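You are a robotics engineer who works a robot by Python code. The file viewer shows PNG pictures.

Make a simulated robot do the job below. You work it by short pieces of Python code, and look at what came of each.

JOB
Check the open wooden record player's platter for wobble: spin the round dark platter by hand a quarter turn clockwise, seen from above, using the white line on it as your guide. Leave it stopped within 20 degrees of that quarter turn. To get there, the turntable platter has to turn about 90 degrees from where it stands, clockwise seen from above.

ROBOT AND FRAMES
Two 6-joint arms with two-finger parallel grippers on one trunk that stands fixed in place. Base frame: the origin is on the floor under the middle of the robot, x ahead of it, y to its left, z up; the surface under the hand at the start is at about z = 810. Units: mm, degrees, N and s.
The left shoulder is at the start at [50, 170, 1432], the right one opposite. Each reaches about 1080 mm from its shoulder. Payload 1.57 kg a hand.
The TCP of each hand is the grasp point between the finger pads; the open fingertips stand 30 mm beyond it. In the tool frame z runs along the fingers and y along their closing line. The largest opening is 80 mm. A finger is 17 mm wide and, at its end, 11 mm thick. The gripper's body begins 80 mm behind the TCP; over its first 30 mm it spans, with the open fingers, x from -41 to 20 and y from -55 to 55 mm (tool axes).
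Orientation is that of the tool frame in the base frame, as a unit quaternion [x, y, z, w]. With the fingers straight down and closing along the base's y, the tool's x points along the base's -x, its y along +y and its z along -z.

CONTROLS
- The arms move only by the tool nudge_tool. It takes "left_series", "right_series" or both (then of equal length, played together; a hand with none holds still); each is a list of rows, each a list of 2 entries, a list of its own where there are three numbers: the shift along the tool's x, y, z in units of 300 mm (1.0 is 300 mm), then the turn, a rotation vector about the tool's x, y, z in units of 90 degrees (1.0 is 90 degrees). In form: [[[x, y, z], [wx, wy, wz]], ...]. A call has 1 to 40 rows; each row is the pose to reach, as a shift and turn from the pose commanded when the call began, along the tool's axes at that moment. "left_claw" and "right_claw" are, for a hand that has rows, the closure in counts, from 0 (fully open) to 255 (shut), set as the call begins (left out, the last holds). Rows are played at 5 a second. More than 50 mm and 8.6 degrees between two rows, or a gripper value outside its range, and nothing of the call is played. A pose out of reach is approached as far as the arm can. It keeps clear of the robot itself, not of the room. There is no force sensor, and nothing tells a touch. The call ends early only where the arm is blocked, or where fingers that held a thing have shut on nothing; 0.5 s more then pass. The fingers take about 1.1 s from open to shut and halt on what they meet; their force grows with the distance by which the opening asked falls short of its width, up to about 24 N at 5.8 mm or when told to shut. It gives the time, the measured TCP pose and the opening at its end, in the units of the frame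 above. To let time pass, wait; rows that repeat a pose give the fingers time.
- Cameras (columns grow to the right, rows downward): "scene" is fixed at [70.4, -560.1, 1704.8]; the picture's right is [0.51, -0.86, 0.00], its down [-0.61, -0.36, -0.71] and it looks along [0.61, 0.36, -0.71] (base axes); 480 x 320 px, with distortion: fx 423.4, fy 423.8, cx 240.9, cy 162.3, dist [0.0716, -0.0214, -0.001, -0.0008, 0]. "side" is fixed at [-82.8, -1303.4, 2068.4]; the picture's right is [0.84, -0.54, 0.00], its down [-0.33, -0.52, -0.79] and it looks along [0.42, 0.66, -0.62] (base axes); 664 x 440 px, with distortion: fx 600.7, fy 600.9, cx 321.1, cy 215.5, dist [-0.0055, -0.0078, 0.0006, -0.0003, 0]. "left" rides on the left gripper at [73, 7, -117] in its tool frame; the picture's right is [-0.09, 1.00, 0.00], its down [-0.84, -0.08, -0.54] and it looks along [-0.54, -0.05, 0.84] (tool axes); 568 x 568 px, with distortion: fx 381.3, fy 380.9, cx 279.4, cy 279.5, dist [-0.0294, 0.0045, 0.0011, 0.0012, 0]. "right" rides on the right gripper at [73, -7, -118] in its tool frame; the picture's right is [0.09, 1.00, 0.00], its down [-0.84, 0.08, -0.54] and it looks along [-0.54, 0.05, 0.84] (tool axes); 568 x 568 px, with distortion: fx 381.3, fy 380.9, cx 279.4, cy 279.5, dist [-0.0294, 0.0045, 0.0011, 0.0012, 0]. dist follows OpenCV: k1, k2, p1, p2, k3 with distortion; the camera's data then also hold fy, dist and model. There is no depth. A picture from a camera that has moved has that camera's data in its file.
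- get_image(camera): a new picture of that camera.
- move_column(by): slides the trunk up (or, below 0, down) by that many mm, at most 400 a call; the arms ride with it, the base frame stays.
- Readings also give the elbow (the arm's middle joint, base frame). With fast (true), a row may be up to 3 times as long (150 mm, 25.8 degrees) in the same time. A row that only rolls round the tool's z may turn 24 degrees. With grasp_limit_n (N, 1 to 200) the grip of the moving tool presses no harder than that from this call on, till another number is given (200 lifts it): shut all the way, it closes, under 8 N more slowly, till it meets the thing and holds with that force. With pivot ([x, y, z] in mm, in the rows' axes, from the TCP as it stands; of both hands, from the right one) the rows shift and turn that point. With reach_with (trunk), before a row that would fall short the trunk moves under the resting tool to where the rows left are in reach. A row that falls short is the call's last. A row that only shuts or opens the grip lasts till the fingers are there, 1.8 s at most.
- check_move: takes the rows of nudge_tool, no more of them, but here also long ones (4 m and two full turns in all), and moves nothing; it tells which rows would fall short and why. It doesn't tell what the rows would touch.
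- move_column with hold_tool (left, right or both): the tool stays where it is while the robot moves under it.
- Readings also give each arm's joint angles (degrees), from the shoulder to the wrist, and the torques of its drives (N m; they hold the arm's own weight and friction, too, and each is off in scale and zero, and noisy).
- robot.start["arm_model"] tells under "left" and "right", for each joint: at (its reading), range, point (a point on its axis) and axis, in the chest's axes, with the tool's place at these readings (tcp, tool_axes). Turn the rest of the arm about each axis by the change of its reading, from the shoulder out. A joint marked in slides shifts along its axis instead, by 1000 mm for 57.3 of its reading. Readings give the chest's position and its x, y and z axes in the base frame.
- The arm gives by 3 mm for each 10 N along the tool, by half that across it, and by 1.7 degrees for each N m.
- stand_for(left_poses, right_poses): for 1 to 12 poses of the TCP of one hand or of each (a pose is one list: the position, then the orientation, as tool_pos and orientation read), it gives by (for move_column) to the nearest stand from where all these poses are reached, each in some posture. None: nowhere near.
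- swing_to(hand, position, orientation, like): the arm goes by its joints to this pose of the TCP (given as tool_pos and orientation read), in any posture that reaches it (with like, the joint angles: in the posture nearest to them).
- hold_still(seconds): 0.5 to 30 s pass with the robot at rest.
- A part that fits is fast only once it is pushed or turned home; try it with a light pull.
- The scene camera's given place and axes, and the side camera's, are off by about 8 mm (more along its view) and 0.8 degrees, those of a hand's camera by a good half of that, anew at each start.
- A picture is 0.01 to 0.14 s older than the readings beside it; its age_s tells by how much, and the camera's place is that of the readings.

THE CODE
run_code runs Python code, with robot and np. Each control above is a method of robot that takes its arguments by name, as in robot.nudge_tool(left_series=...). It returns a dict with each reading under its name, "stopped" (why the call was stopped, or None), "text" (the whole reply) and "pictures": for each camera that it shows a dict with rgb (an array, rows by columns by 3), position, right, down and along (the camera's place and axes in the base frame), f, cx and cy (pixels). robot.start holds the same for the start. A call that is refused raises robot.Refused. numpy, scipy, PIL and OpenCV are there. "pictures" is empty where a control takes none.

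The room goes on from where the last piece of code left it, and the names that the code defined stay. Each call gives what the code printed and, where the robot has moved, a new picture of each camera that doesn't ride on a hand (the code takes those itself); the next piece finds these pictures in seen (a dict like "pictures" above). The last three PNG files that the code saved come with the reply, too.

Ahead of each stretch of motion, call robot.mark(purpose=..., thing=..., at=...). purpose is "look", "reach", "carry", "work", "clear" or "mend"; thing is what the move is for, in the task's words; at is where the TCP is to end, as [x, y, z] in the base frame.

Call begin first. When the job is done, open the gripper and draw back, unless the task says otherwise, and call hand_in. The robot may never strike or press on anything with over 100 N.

Request:
begin()

```text
The code runs in /workdir/runs/start0.
clock: 0.0
left_tool_pos: [651.2, 168.7, 1210.9]
left_orientation: [0.0, 1.0, 0.001, -0.001]
left_opening: 80.0
left_joint angles: [0.0, 0.0, 5.6, 5.9, 0.0, -90.0, 0.0]
left_joint torques: [0.07, 0.04, -0.09, 0.0, -0.02, 0.0, -0.01]
left_elbow: [550.1, 171.0, 1432.2]
right_tool_pos: [458.1, -563.4, 1211.1]
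right_orientation: [0.0, 1.0, 0.0, 0.0]
right_opening: 79.8
right_joint angles: [44.0, 0.0, 4.8, 4.8, 0.0, -90.0, -44.0]
right_joint torques: [0.04, -0.11, 0.36, 0.1, -0.04, -0.02, 0.02]
right_elbow: [384.4, -494.7, 1431.3]
trunk travel left (down, up): [-937.0, 33.0]
chest position: [-0.7, 0.2, 1431.0]
chest axes: [[1.0, 0.0, -0.0003], [0.0, 1.0, 0.0005], [0.0003, -0.0005, 1.0]]
at 0 s; pictures: scene, side
```

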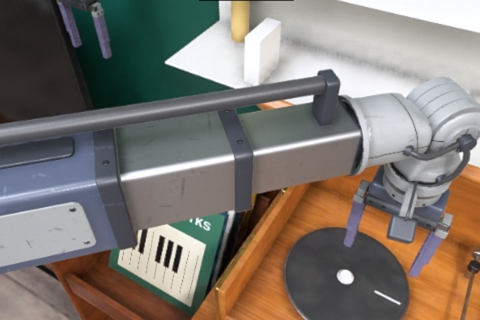

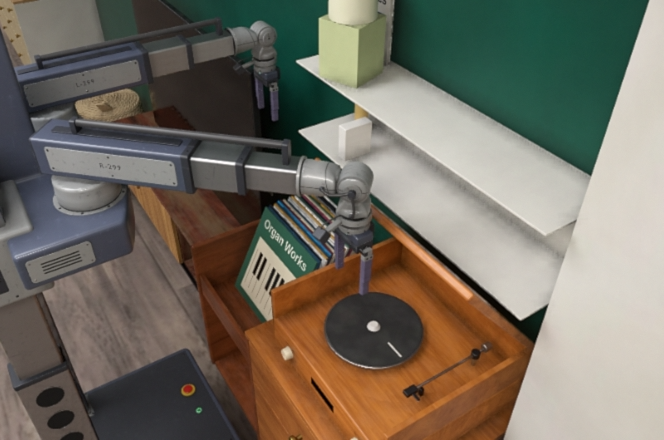

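```python
from PIL import Image
import cv2, json
print(robot.start.keys())
print(robot.start['arm_model'])
P={}
for c in ['scene','side','right']:
    r=robot.get_image(camera=c)
    P[c]=r['pictures'][c]
    print(c,{k:v for k,v in P[c].items() if k!='rgb'})
Image.fromarray(P['right']['rgb']).resize((1136,1136),Image.LANCZOS).save('r.png')
Image.fromarray(P['scene']['rgb']).resize((1440,960),Image.LANCZOS).save('sc.png')
Image.fromarray(P['side']['rgb']).resize((1328,880),Image.LANCZOS).save('sd.png')
```

```text
dict_keys(['stopped', 'text', 'clock', 'left_tool_pos', 'left_orientation', 'left_opening', 'left_joint angles', 'left_joint torques', 'left_elbow', 'right_tool_pos', 'right_orientation', 'right_opening', 'right_joint angles', 'right_joint torques', 'right_elbow', 'trunk travel left (down, up)', 'chest position', 'chest axes', 'pictures', 'arm_model'])
{'left': {'at': [0.0, 0.0, 5.55, 5.94, 0.0, -90.01, 0.0], 'range': [[-107.0, 107.0], [0.0, 0.0], [0.0, 14.0], [0.0, 14.0], [-164.0, 164.0], [-115.0, 115.0], [-172.0, 172.0]], 'point': [[49.6, 170.7, -109.4], [49.6, 170.8, 0.6], [426.5, 170.8, 0.7], [550.2, 170.8, 0.8], [550.2, 170.8, 0.8], [650.2, 170.8, 0.8], [650.2, 170.7, -64.2]], 'axis': [[-0.0003, 0.0005, 1.0], [0.0, 0.0, 0.0], [1.0, 0.0, 0.0003], [1.0, 0.0, 0.0003], [-1.0, 0.0, -0.0003], [0.0, -1.0, 0.0005], [-0.0002, 0.0005, 1.0]], 'slides': [False, False, True, True, False, False, False], 'tcp': [650.2, 170.7, -219.2], 'tool_axes': [[-1.0, 0.0001, -0.0002], [0.0001, 1.0, -0.0005], [0.0002, -0.0005, -1.0]]}, 'right': {'at': [43.96, 0.0, 4.77, 4.77, 0.0, -90.0, -43.97], 'range': [[-107.0, 107.0], [0.0, 0.0], [0.0, 14.0], [0.0, 14.0], [-164.0, 164.0], [-115.0, 115.0], [-172.0, 172.0]], 'point': [[49.6, -169.3, -109.2], [49.6, -169.2, 0.8], [311.0, -421.4, 1.0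], [385.3, -493.0, 1.1], [385.3, -493.0, 1.1], [457.3, -562.5, 1.1], [457.3, -562.5, -63.9]], 'axis': [[0.0003, -0.0005, -1.0], [0.0, 0.0, 0.0], [0.7198, -0.6942, 0.0006], [0.7198, -0.6942, 0.0006], [0.7198, -0.6942, 0.0006], [-0.6942, -0.7198, 0.0002], [0.0003, -0.0006, -1.0]], 'slides': [False, False, True, True, False, False, False], 'tcp': [457.3, -562.6, -218.9], 'tool_axes': [[-1.0, 0.0, -0.0003], [-0.0001, 1.0, -0.0006], [0.0003, -0.0006, -1.0]]}}
scene {'position': array([  70.4, -560.1, 1704.8]), 'right': array([ 0.5103, -0.86  ,  0.    ]), 'down': array([-0.608 , -0.3608, -0.7072]), 'along': array([ 0.6082,  0.3609, -0.707 ]), 'f': 423.4, 'cx': 240.9, 'cy': 162.3, 'fy': 423.8, 'dist': array([ 0.0716, -0.0214, -0.001 , -0.0008,  0.    ]), 'model': 'radial', 'age_s': 0.077}
side {'position': array([  -82.8, -1303.4,  2068.4]), 'right': array([ 0.8433, -0.5375,  0.    ]), 'down': array([-0.3322, -0.5211, -0.7862]), 'along': array([ 0.4226,  0.663 , -0.618 ]), 'f': 600.7, 'cx': 321.1, 'cy': 215.5, 'fy': 600.9, 'dist': array([-0.0055, -0.0078,  0.0006, -0.0003,  0.    ]), 'model': 'radial', 'age_s': 0.086}
right {'position': array([ 385.8, -570.2, 1329.6]), 'right': array([-0.0918,  0.9957, -0.0011]), 'down': array([0.8369, 0.0778, 0.5418]), 'along': array([ 0.5396,  0.049 , -0.8404]), 'f': 381.3, 'cx': 279.4, 'cy': 279.5, 'fy': 380.9, 'dist': array([-0.0294,  0.0045,  0.0011,  0.0012,  0.    ]), 'model': 'radial', 'age_s': 0.045}
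at 0 s; pictures: r.png, sc.png, sd.png
```

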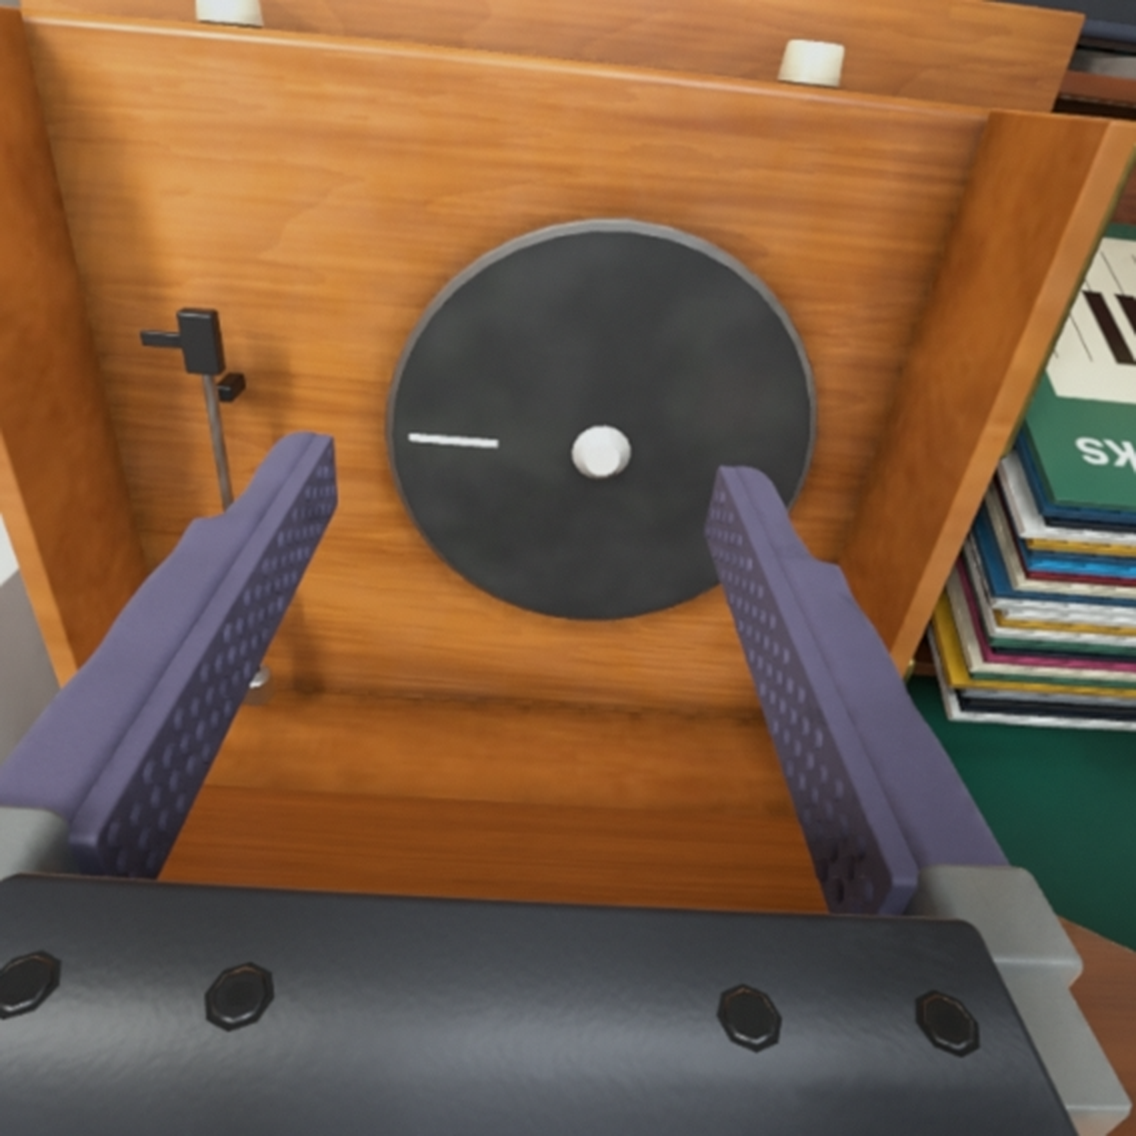

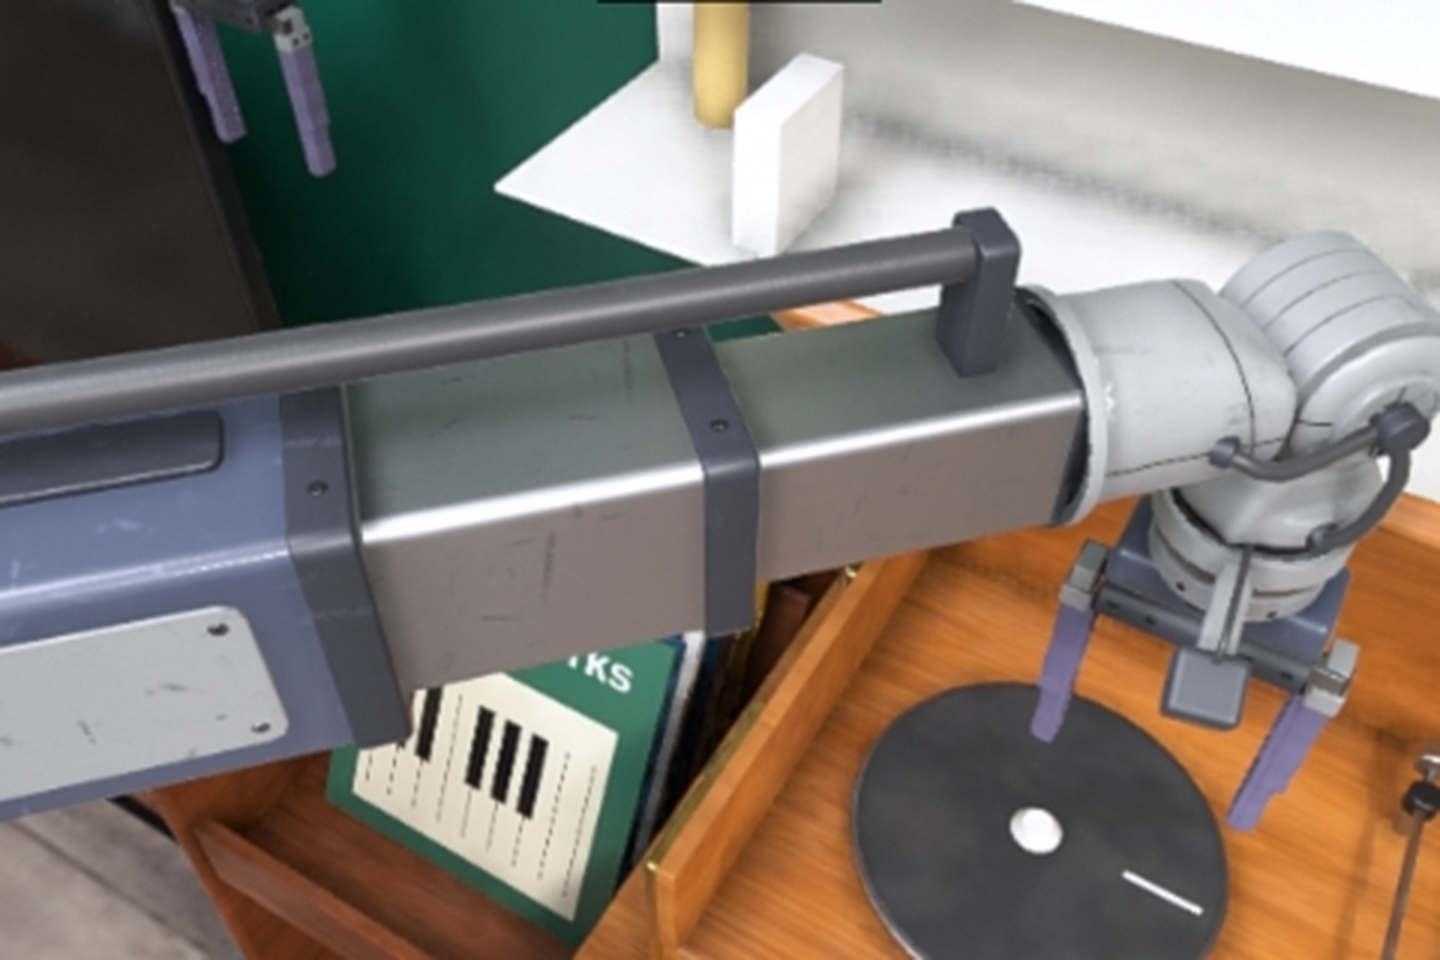

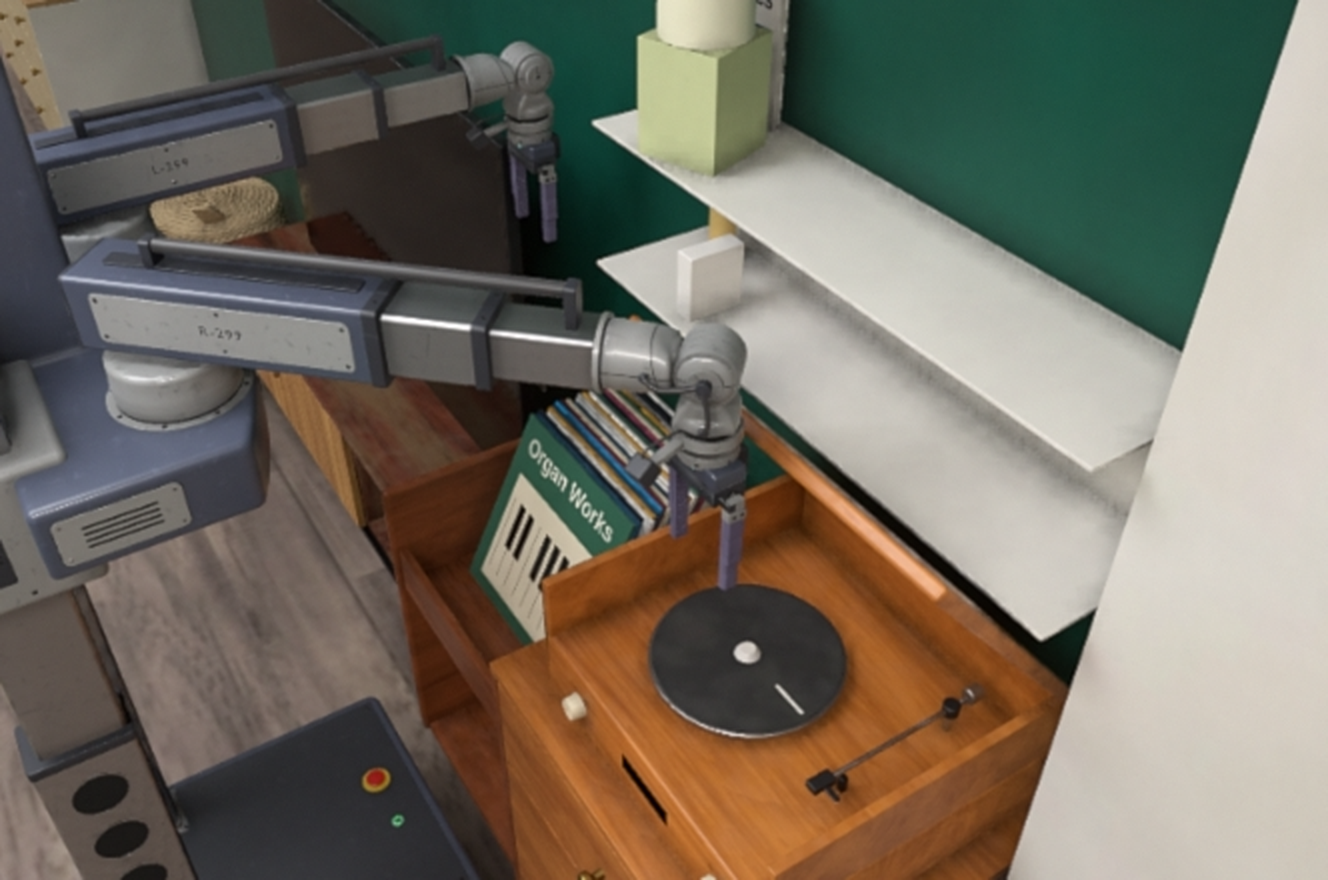

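```python
def K(p): return np.array([[p['f'],0,p['cx']],[0,p['fy'],p['cy']],[0,0,1.]])
def Rm(p): return np.array([p['right'],p['down'],p['along']],float)
def ray(p,uv):
    n=cv2.undistortPoints(np.array(uv,float).reshape(-1,1,2),K(p),np.array(p['dist'],float)).reshape(-1,2)
    d=np.c_[n,np.ones(len(n))]@Rm(p)
    d/=np.linalg.norm(d,axis=1)[:,None]
    return d
def proj(p,X):
    X=np.array(X,float).reshape(-1,3)
    c=(X-p['position'])@Rm(p).T
    uv,_=cv2.projectPoints(c,np.zeros(3),np.zeros(3),K(p),np.array(p['dist'],float))
    return uv.reshape(-1,2)
def onz(p,uv,z):
    d=ray(p,uv); t=(z-p['position'][2])/d[:,2]
    return p['position']+d*t[:,None]
def tri(obs):
    A=np.zeros((3,3));b=np.zeros(3)
    for p,uv in obs:
        d=ray(p,uv)[0];M=np.eye(3)-np.outer(d,d);A+=M;b+=M@p['position']
    X=np.linalg.solve(A,b)
    res=[np.linalg.norm(np.cross(X-p['position'],ray(p,uv)[0])) for p,uv in obs]
    return X.round(1),np.round(res,1)
def crop(p,box,s,name):
    im=Image.fromarray(p['rgb']).crop(box); im=im.resize((im.width*s,im.height*s),Image.BICUBIC); im.save(name)
def u(x,y,s): return ((x+.5)/s-.5,(y+.5)/s-.5)
F={'cap':[u(601,450,2),u(1036,829,3),u(747,651,2)],
 'lin':[u(497,443,2),u(1125,875,3),u(778,686,2)],
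 'lout':[u(409,437,2),u(1201,911,3),u(801,713,2)],
}
for k,v in F.items():
    o=list(zip([P['right'],P['scene'],P['side']],v))
    print(k,tri(o),tri([o[0],o[1]]),tri([o[0],o[2]]),tri(o[1:]))
crop(P['right'],(180,95,420,325),5,'r.png')
crop(P['scene'],(270,210,430,320),7,'sc.png')
crop(P['side'],(310,280,440,385),9,'sd.png')
```

```text
cap (array([ 570.4, -520.3,  922.1]), array([8.9, 8.3, 1.7])) (array([ 584.4, -518.4,  894.5]), array([8.3, 8.3])) (array([ 561.8, -531.1,  939.7]), array([0.2, 0.2])) (array([ 578. , -511.2,  910.2]), array([0.8, 0.8]))
lin (array([ 571.7, -582.2,  918.6]), array([7.8, 8.1, 0.9])) (array([ 567.3, -581.8,  925.7]), array([7.9, 7.9])) (array([ 566.6, -589.3,  930.1]), array([0.4, 0.4])) (array([ 579.2, -574.3,  905.6]), array([0.8, 0.8]))
lout (array([ 568.2, -632. ,  924.9]), array([8.2, 8.8, 1.3])) (array([ 550.1, -627.3,  959. ]), array([7.8, 7.8])) (array([ 564.2, -638.3,  933.8]), array([1.8, 1.8])) (array([ 575.9, -624.5,  910. ]), array([0.3, 0.3]))
at 0 s; pictures: r.png, sc.png, sd.png
```

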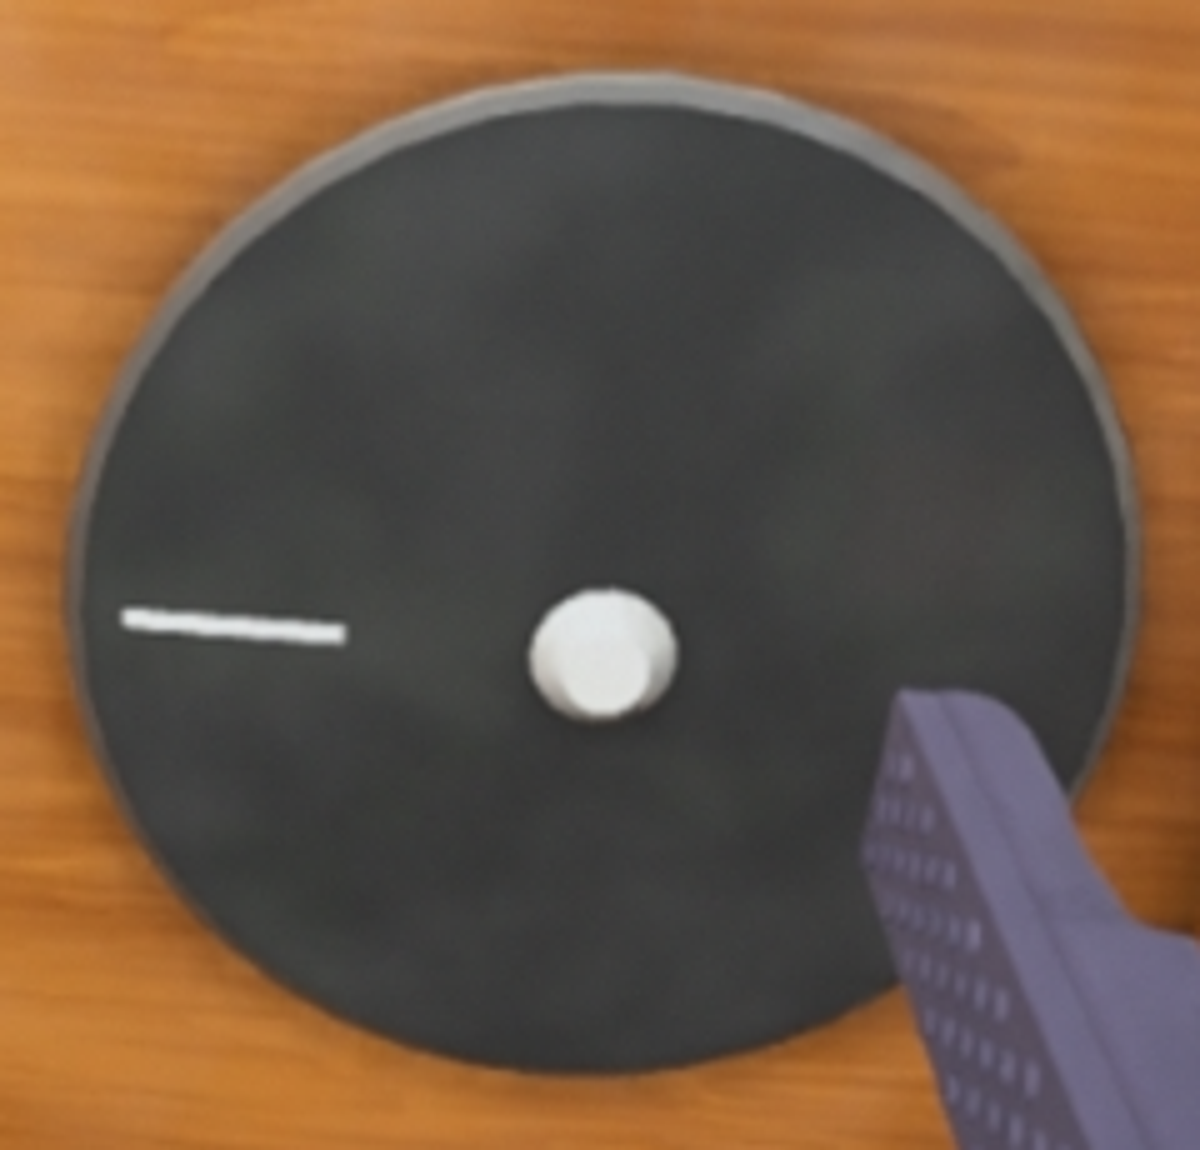

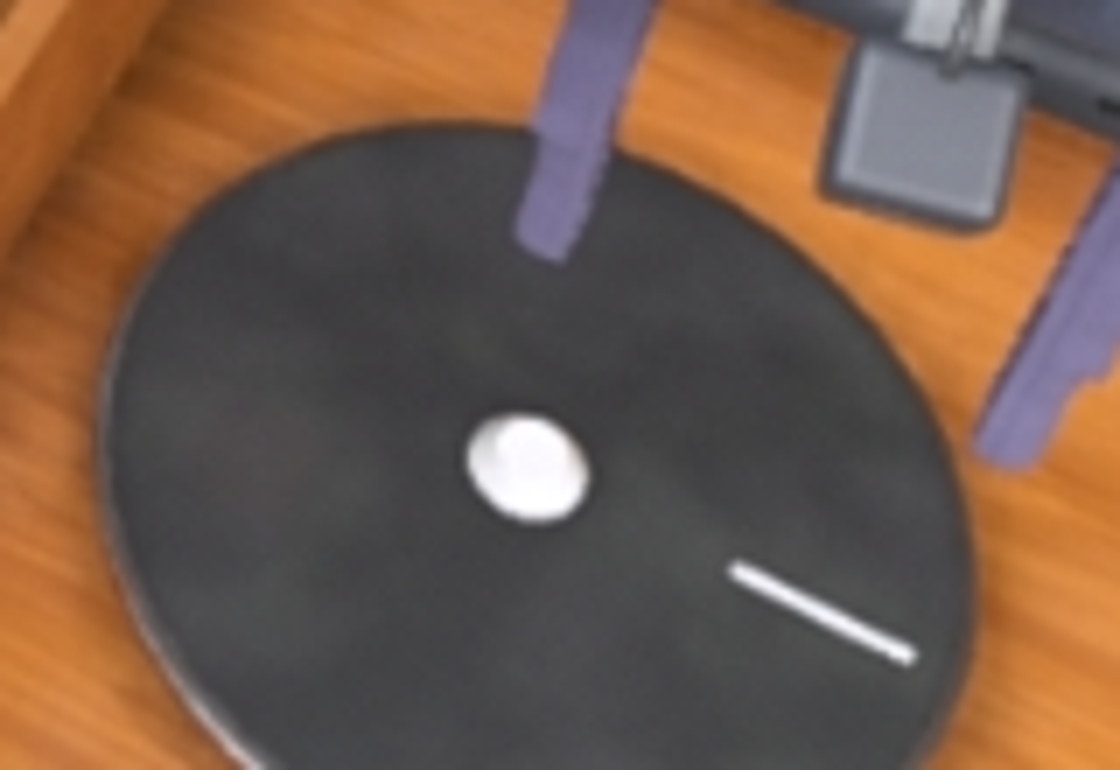

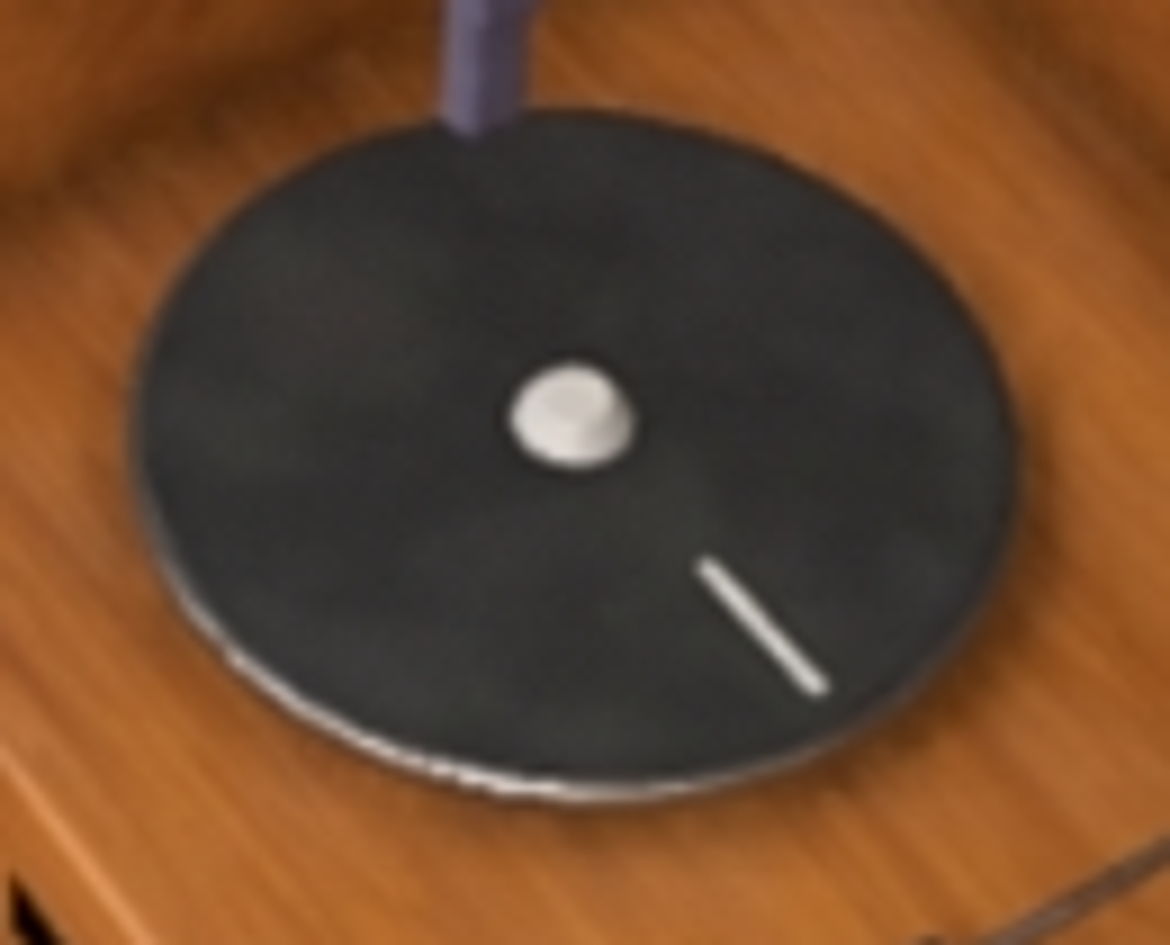

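```python
r=robot.get_image(camera='left');P['left']=r['pictures']['left']
Image.fromarray(P['left']['rgb']).resize((1136,1136),Image.LANCZOS).save('l.png')
print('lower shelf corner',tri([(P['scene'],u(496,187,3)),(P['side'],u(598,263,2))]))
print('box corner',tri([(P['scene'],u(778,256,3)),(P['side'],u(692,320,2))]))
print('player left wall front top',tri([(P['scene'],u(655,866,3)),(P['side'],u(545,582,2))]))
print('record corner bl',tri([(P['scene'],u(327,797,3)),(P['side'],u(472,571,2))]))
for c in ['scene','side']:
    s=3 if c=='scene' else 2
    for nm,X in [('R+',[458.1,-563.4+45.5,1181]),('R-',[458.1,-563.4-45.5,1181]),('L+',[651.2,168.7+45.5,1181]),('L-',[651.2,168.7-45.5,1181])]:
        print(c,nm,((proj(P[c],X)[0]+.5)*s).round(1))
print(robot.stand_for(right_poses=[[568,-610,950,0,1,0,0],[483,-525,950,0,1,0,0]]))
print(robot.check_move(right_series=[[[-0.3,-0.1,0.8],[0,0,0]]])['text'])
```

```text
lower shelf corner (array([ 656.1,  -29.1, 1218.7]), array([5.5, 5.5]))
box corner (array([ 666.2, -246.7, 1236. ]), array([2.9, 2.9]))
player left wall front top (array([ 395.4, -317.9,  967. ]), array([1.9, 1.9]))
record corner bl (array([479.1, 154.9, 543.7]), array([5.8, 5.8]))
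scene R+ [1056.5  734.3]
scene R- [1249.   821.9]
scene L+ [249.1 151. ]
scene L- [338.5 184.5]
side R+ [674.6 532.6]
side R- [723.6 583.6]
side L+ [516.5 214.9]
side L- [544.8 239.2]
{'stopped': None, 'text': 'by: None', 'by': None, 'pictures': {}}
right hand would fall short: row 1 (row 1: the arm can't take that pose from this posture; short by 257.0 mm and 0.0 degrees; no clear posture reaches the last pose from here; with reach_with the robot looks for a place from which the rows are in reach)
at 0 s; pictures: scene, side, l.png
```

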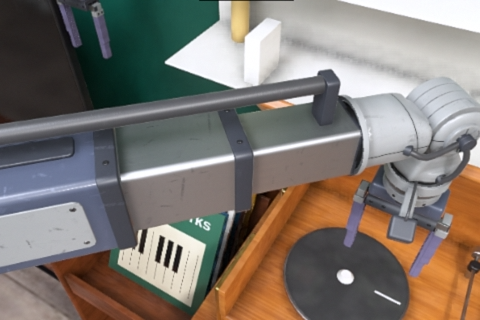

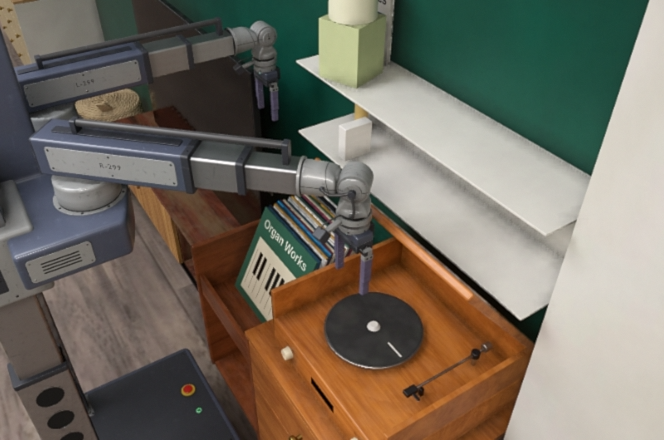

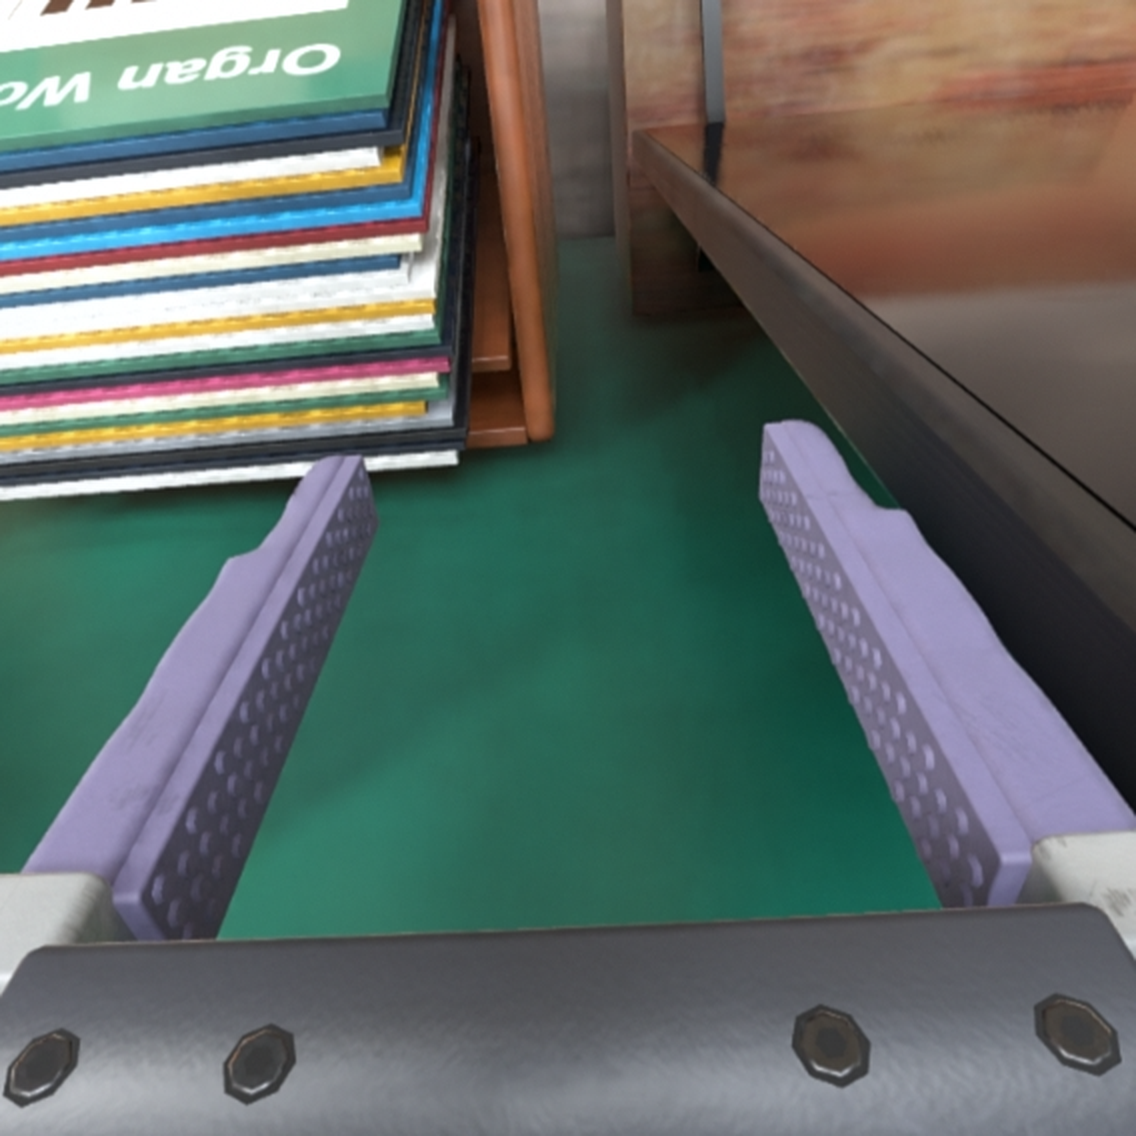

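```python
L=P['left']
print('record top corner',tri([(L,u(390,95,2)),(P['side'],u(537,413,2))]))
print('TV bottom corner',tri([(L,u(636,133,2)),(P['side'],u(523,420,2))]))
def az(p,uv):
    d=ray(p,uv)[0]; return np.degrees(np.arctan2(d[1],d[0])).round(1), np.degrees(np.arcsin(d[2])).round(1)
print(L['position'])
for q in [(645,133),(900,335),(1130,525),(636,165),(760,325),(880,485)]: print('left',q,az(L,u(*q,2)))
for q in [(505,215),(522,400),(540,400),(330,0),(400,55)]: print('side',q,az(P['side'],u(*q,2)))
for q in [(165,20),(270,320),(283,320),(235,190)]: print('scene',q,az(P['scene'],u(*q,3)))
for dz in [0,5,10,20,30,40,60]:
    print(dz,robot.check_move(right_series=[[[-50/300,-20/300,dz/300],[0,0,-0.5]]])['text'])
for z in [1211,961,951,941,911]:
    print(z,robot.stand_for(right_poses=[[508,-585,z,0,1,0,0]])['text'])
crop(P['side'],(130,0,330,220),5,'sd.png')
crop(P['scene'],(0,0,160,120),7,'sc.png')
```

```text
record top corner (array([588.8,  87.6, 898. ]), array([11.7, 11.7]))
TV bottom corner (array([623.9, 215.8, 786.8]), array([11.7, 11.7]))
[ 577.8  175.6 1330.3]
left (645, 133) (np.float64(54.6), np.float64(-83.5))
left (900, 335) (np.float64(51.8), np.float64(-61.8))
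left (1130, 525) (np.float64(51.2), np.float64(-43.6))
left (636, 165) (np.float64(39.5), np.float64(-82.7))
left (760, 325) (np.float64(38.0), np.float64(-69.0))
left (880, 485) (np.float64(37.4), np.float64(-55.1))
side (505, 215) (np.float64(64.8), np.float64(-27.8))
side (522, 400) (np.float64(64.6), np.float64(-36.5))
side (540, 400) (np.float64(63.6), np.float64(-36.5))
side (330, 0) (np.float64(72.0), np.float64(-17.8))
side (400, 55) (np.float64(69.1), np.float64(-20.4))
scene (165, 20) (np.float64(54.8), np.float64(-23.2))
scene (270, 320) (np.float64(54.5), np.float64(-35.1))
scene (283, 320) (np.float64(53.9), np.float64(-35.2))
scene (235, 190) (np.float64(54.2), np.float64(-29.8))
0 every row is in reach
5 right hand would fall short: row 1 (row 1: the arm can't take that pose from this posture; short by 32.0 mm and 26.0 degrees; no clear posture reaches the last pose from here; with reach_with the robot looks for a place from which the rows are in reach)
10 right hand would fall short: row 1 (row 1: the arm can't take that pose from this posture; short by 42.0 mm and 34.0 degrees; no clear posture reaches the last pose from here; with reach_with the robot looks for a place from which the rows are in reach)
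20 right hand would fall short: row 1 (row 1: the arm can't take that pose from this posture; short by 53.0 mm and 42.0 degrees; no clear posture reaches the last pose from here; with reach_with the robot looks for a place from which the rows are in reach)
30 right hand would fall short: row 1 (row 1: the arm can't take that pose from this posture; short by 58.0 mm and 42.0 degrees; no clear posture reaches the last pose from here; with reach_with the robot looks for a place from which the rows are in reach)
40 right hand would fall short: row 1 (row 1: the arm can't take that pose from this posture; short by 66.0 mm and 44.0 degrees; no clear posture reaches the last pose from here; with reach_with the robot looks for a place from which the rows are in reach)
60 right hand would fall short: row 1 (row 1: the arm can't take that pose from this posture; short by 80.0 mm and 45.0 degrees; no clear posture reaches the last pose from here; with reach_with the robot looks for a place from which the rows are in reach)
1211 by: 0.0
961 by: None
951 by: None
941 by: None
911 by: -300.0
at 0 s; pictures: scene, side, sd.png, sc.png
```

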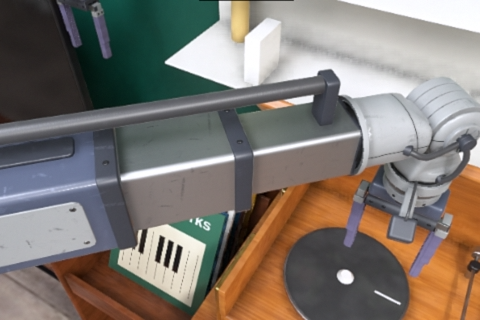

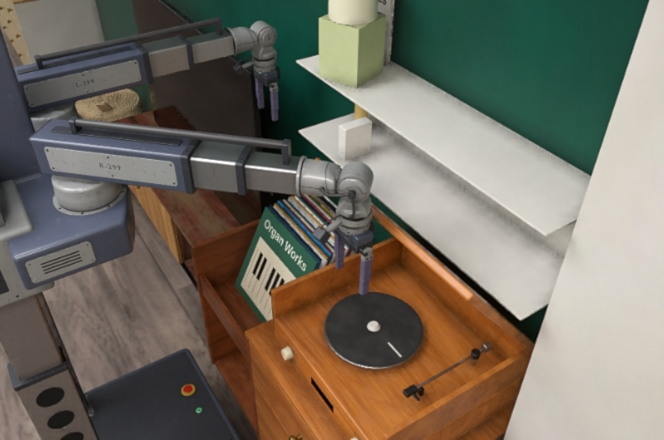

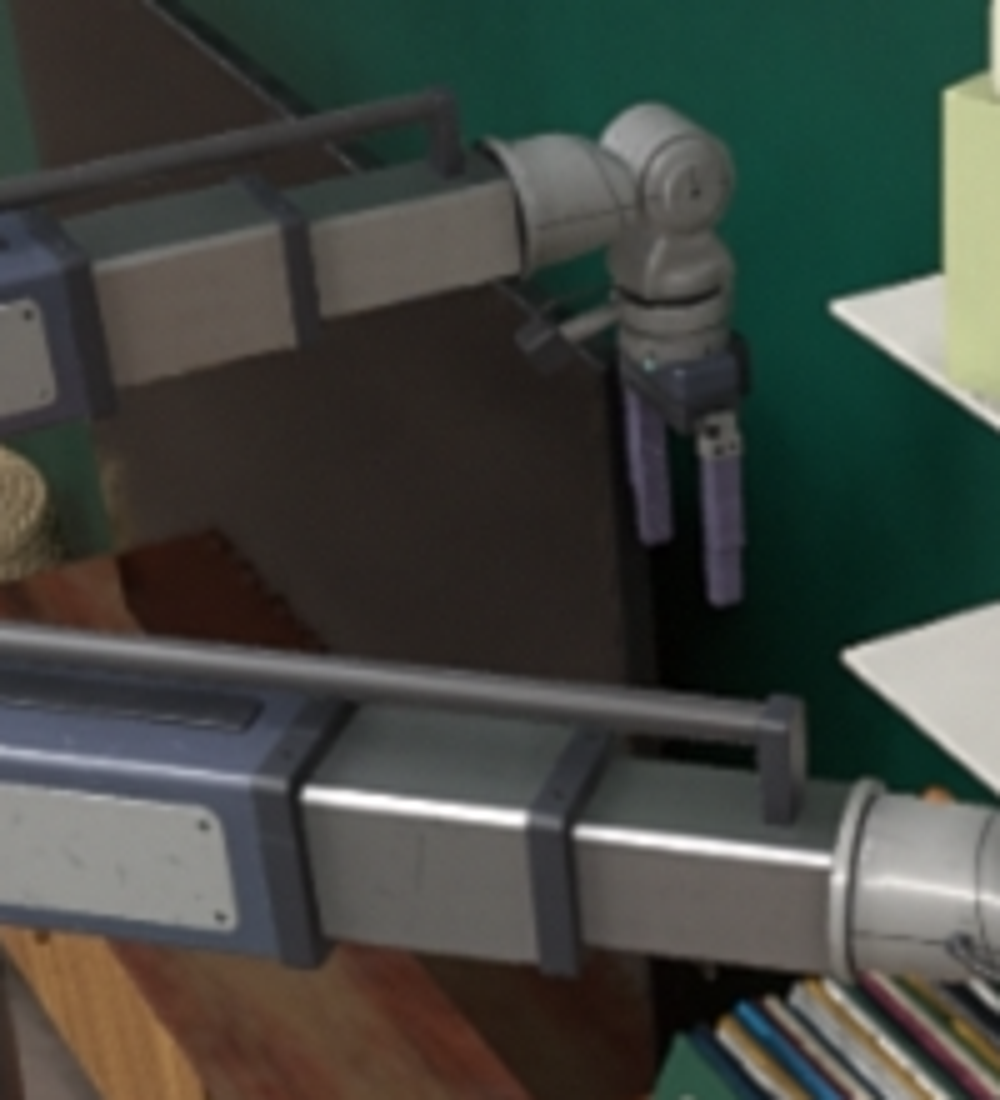

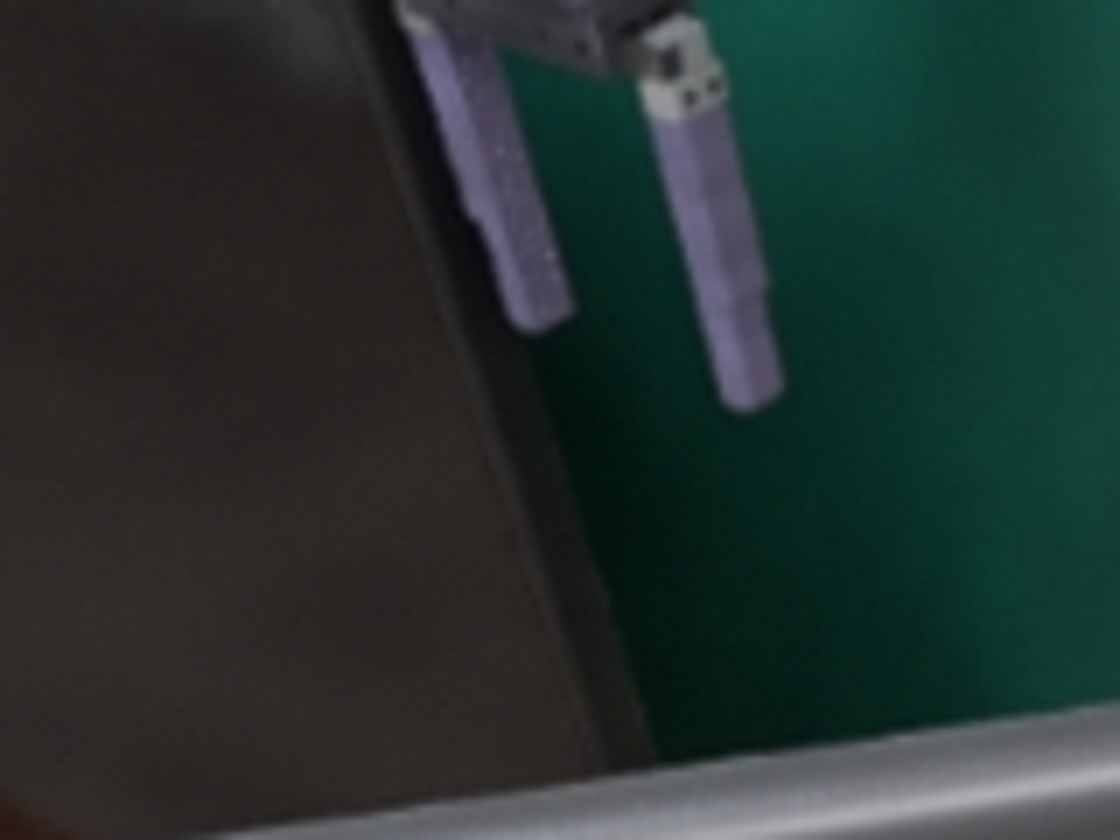

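```python
crop(P['side'],(180,150,400,350),5,'sd.png')
crop(P['right'],(90,200,430,310),4,'r.png')
from scipy.spatial.transform import Rotation as Ro
tp=np.array(robot.start['right_tool_pos']);Rt=Ro.from_quat(robot.start['right_orientation'])
for sx in (8.5,-8.5):
    for sy in (-40,40):
        X=tp+Rt.apply([sx,sy,30]); q=proj(P['right'],X)[0]; print(sx,sy,q.round(1),((q+.5-[90,200])*4).round())
```

```text
8.5 -40 [186.  208.2] [386.  35.]
8.5 40 [375.8 224.4] [1145.  100.]
-8.5 -40 [187.5 244.4] [392. 180.]
-8.5 40 [367.2 259. ] [1111.  238.]
at 0 s; pictures: sd.png, r.png
```

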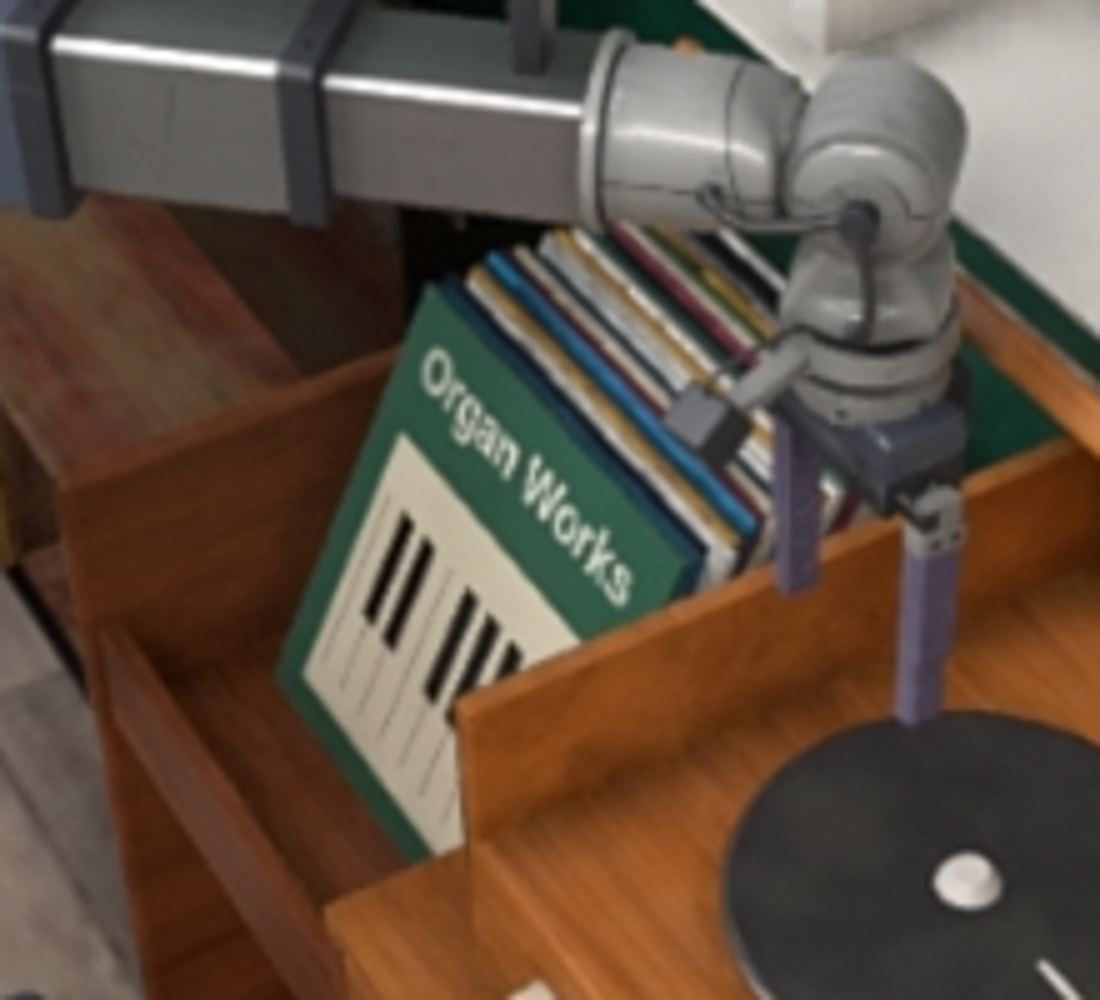

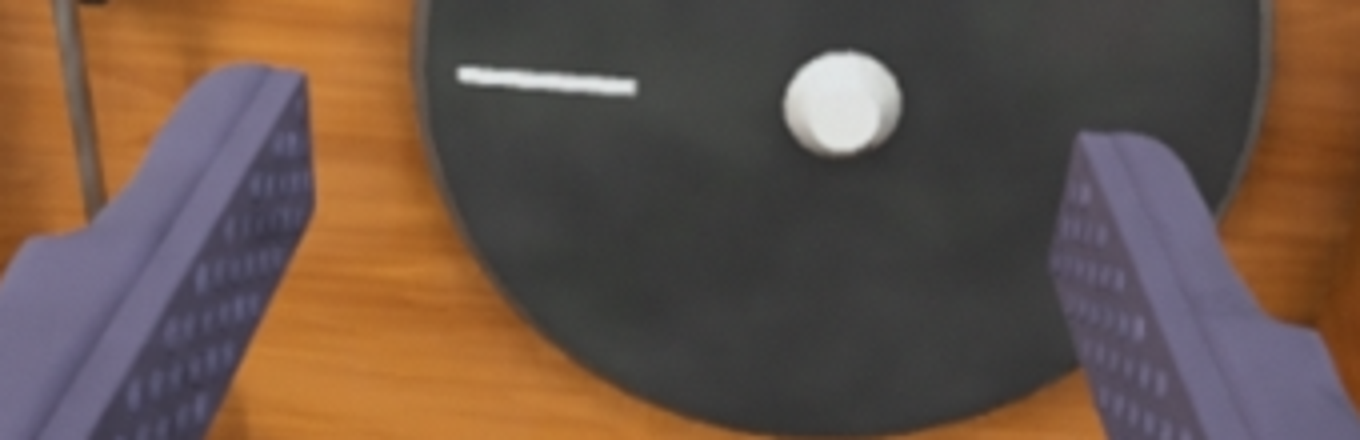

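```python
from scipy.optimize import least_squares
def uc(x,y,s,ox,oy): return (ox+x/s-.5,oy+y/s-.5)
def adj(p,d,Rtool=None):
    q=dict(p); dt=np.array(d[:3]); dr=np.radians(d[3:6])
    if Rtool is not None: dt=Rtool.apply(dt); dr=Rtool.apply(dr)
    R=Ro.from_rotvec(dr); q['position']=p['position']+dt
    for k in ('right','down','along'): q[k]=R.apply(np.array(p[k],float))
    return q
S=robot.start
tpR=np.array(S['right_tool_pos']);RtR=Ro.from_quat(S['right_orientation'])
tpL=np.array(S['left_tool_pos']);RtL=Ro.from_quat(S['left_orientation'])
TR=lambda v:tpR+RtR.apply(v); TL=lambda v:tpL+RtL.apply(v)
known=[('right',TR([8.5,-40,30]),uc(305,72,4,90,200),1.5),('right',TR([-8.5,-40,30]),uc(315,208,4,90,200),1.5),
('right',TR([8.5,40,30]),uc(1079,131,4,90,200),1.5),('right',TR([-8.5,40,30]),uc(1048,262,4,90,200),1.5),
('left',TL([8.5,-40,30]),u(362,456,2),1.5),('left',TL([-8.5,-40,30]),u(378,522,2),1.5),('left',TL([8.5,40,30]),u(764,425,2),1.5),('left',TL([-8.5,40,30]),u(759,497,2),1.5),
('side',TR([0,45.5,30]),uc(797,585,5,180,150),1),('side',TR([0,-45.5,30]),uc(918,716,5,180,150),1),
('side',TL([0,45.5,30]),uc(654,538,5,130,0),1),('side',TL([0,-45.5,30]),uc(724,599,5,130,0),1),
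('scene',TR([0,45.5,30]),uc(545,245,7,270,210),1),('scene',TR([0,-45.5,30]),uc(1008,452,7,270,210),1),
('scene',TL([0,45.5,30]),uc(540,317,7,0,0),1),('scene',TL([0,-45.5,30]),uc(750,395,7,0,0),1)]
feat={'lin':{'right':uc(346,635,5,180,95),'scene':uc(731,568,7,270,210),'side':uc(702,562,9,310,280)},
'lout':{'right':uc(123,617,5,180,95),'scene':uc(915,659,7,270,210),'side':uc(822,693,9,310,280)},
'captop':{'right':uc(601,673,5,180,95),'scene':uc(533,455,7,270,210),'side':uc(575,398,9,310,280)},
'rec':{'left':u(390,95,2),'side':uc(430,286,5,180,150)},
'O':{'left':u(310,58,2),'side':uc(436,370,5,180,150)},
'wallc':{'right':u(1107,122,2),'scene':u(662,872,3),'side':uc(470,712,5,180,150)},
'shelf':{'scene':u(496,187,3),'side':uc(842,657,5,130,0)},
'box':{'scene':u(778,256,3),'side':u(692,320,2)},
'recbl':{'scene':u(327,797,3),'side':uc(277,677,5,180,150)},
'label':{'right':u(1058,399,2),'scene':u(617,733,3)},
'knob':{'right':u(814,46,2),'side':u(568,710,2)},
'head':{'right':u(199,343,2),'side':u(822,779,2)},
}
del feat['knob']
cams=['right','left','scene','side']; tools={'right':RtR,'left':RtL}
sig={'right':(4,.45),'left':(4,.45),'scene':(7,.7),'side':(7,.7)}
X0=np.array([tri([(P[c],uv) for c,uv in f.items()])[0] for f in feat.values()])
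def res(x):
    C={c:adj(P[c],x[6*i:6*i+6],tools.get(c)) for i,c in enumerate(cams)}
    X=x[24:].reshape(-1,3); r=[]
    for i,c in enumerate(cams): r+=list(x[6*i:6*i+3]/sig[c][0])+list(x[6*i+3:6*i+6]/sig[c][1])
    for c,Xk,uv,s in known: r+=list((proj(C[c],Xk)[0]-uv)/s)
    for Xi,(k,f) in zip(X,feat.items()):
        for c,uv in f.items(): r+=list((proj(C[c],Xi)[0]-uv)/(0.4 if k in('lin','lout') else 1.))
    r.append((X[0,2]-X[1,2])/0.3)
    return np.array(r)
sol=least_squares(res,np.r_[np.zeros(24),X0.ravel()],diff_step=None,x_scale=1.0,jac='3-point')
cov=np.linalg.inv(sol.jac.T@sol.jac);sd=np.sqrt(np.diag(cov))
print(sol.cost,sol.fun.round(1))
for i,c in enumerate(cams): print(c,sol.x[6*i:6*i+6].round(2),sd[6*i:6*i+6].round(2))
for k,X,s in zip(feat,sol.x[24:].reshape(-1,3),sd[24:].reshape(-1,3)): print(k,X.round(1),s.round(1))
D={c:sol.x[6*i:6*i+6] for i,c in enumerate(cams)}
C={c:adj(P[c],D[c],tools.get(c)) for c in cams}
def xy_int(a,b):
    (p,uv),(q,uw)=a,b; d=ray(p,uv)[0][:2];e=ray(q,uw)[0][:2]
    t=np.linalg.solve(np.c_[d,-e],(q['position']-p['position'])[:2]); return (p['position'][:2]+t[0]*d).round(1)
print('TV front',xy_int((C['left'],u(1130,525,2)),(C['side'],uc(617,600,5,130,0))))
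print('TV back',xy_int((C['left'],u(880,485,2)),(C['side'],uc(655,640,5,130,0))),xy_int((C['left'],u(880,485,2)),(C['scene'],uc(655,750,7,0,0))))
```

```text
25.094853867059147 [ 0.8  1.5  0.8 -1.6 -0.5  0.5 -0.7 -0.3  2.3  0.5 -0.5 -0.7  1.5  0.
 -0.8 -0.7  0.5 -0.1  0.2  0.1  0.4 -0.1 -0.1  0.5  0.3 -0.8  0.5  0.6
 -0.6 -1.1 -0.5  0.1  0.2 -0.8  0.8  1.2 -0.5 -0.9 -0.4  0.4 -0.1 -0.1
  0.1 -0.6  0.4 -0.2  0.5 -0.1  0.6 -1.3 -0.8 -1.  -0.1 -0.2  0.2  0.2
  0.1 -0.1 -0.3  0.2  0.7  0.1 -0.3  0.3 -0.3  0.5 -0.3 -0.6  0.3 -0.3
  0.4 -0.3  0.3  0.1 -0.   0.1 -0.5  0.1 -0.   0.1 -0.3  0.   1.2  1.2
  1.5  2.6 -0.3  1.2  0.   0.2  0.  -0.3 -0.  -0.2 -0.1  0.2  0.2 -0.2
 -0.3  0.2 -0.4 -0.9 -0.1 -1.6 -0.1  0.3 -0.7  0.4  0.1]
right [ 3.12  5.97  3.33 -0.72 -0.21  0.24] [0.95 0.91 1.14 0.24 0.28 0.25]
left [-2.76 -1.11  9.1   0.22 -0.24 -0.31] [1.08 1.26 1.1  0.4  0.36 0.33]
scene [10.34  0.35 -5.76 -0.5   0.34 -0.04] [3.35 3.01 3.3  0.21 0.28 0.16]
side [ 1.07  0.64  2.48 -0.09 -0.04  0.37] [5.31 3.96 6.11 0.2  0.25 0.15]
lin [ 566.7 -578.8  924.8] [2.2 1.2 3.4]
lout [ 566.6 -629.8  924.7] [2.2 1.2 3.4]
captop [ 566.2 -520.5  935.1] [3.4 1.7 5.9]
rec [583.1  91.3 897.9] [2.  2.1 4.4]
O [563.4  48.1 866.7] [2.2 2.3 4.3]
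wallc [ 379.7 -347.   994. ] [1.5 2.5 4.1]
shelf [ 617.   -75.7 1250.2] [7.9 8.9 7.4]
box [ 642.9 -266.9 1252.6] [5.9 4.6 5.2]
recbl [448.6  92.5 615.4] [ 7.3 14.5 19.7]
label [ 547.1 -186.1  814.1] [4.4 5.7 9.3]
head [ 512.3 -728.8  951.1] [2.2 1.8 3.8]
TV front [633.7 240.6]
TV back [653.  229.6] [655.2 231.2]
at 0 s; pictures: none, as the robot has not moved
```

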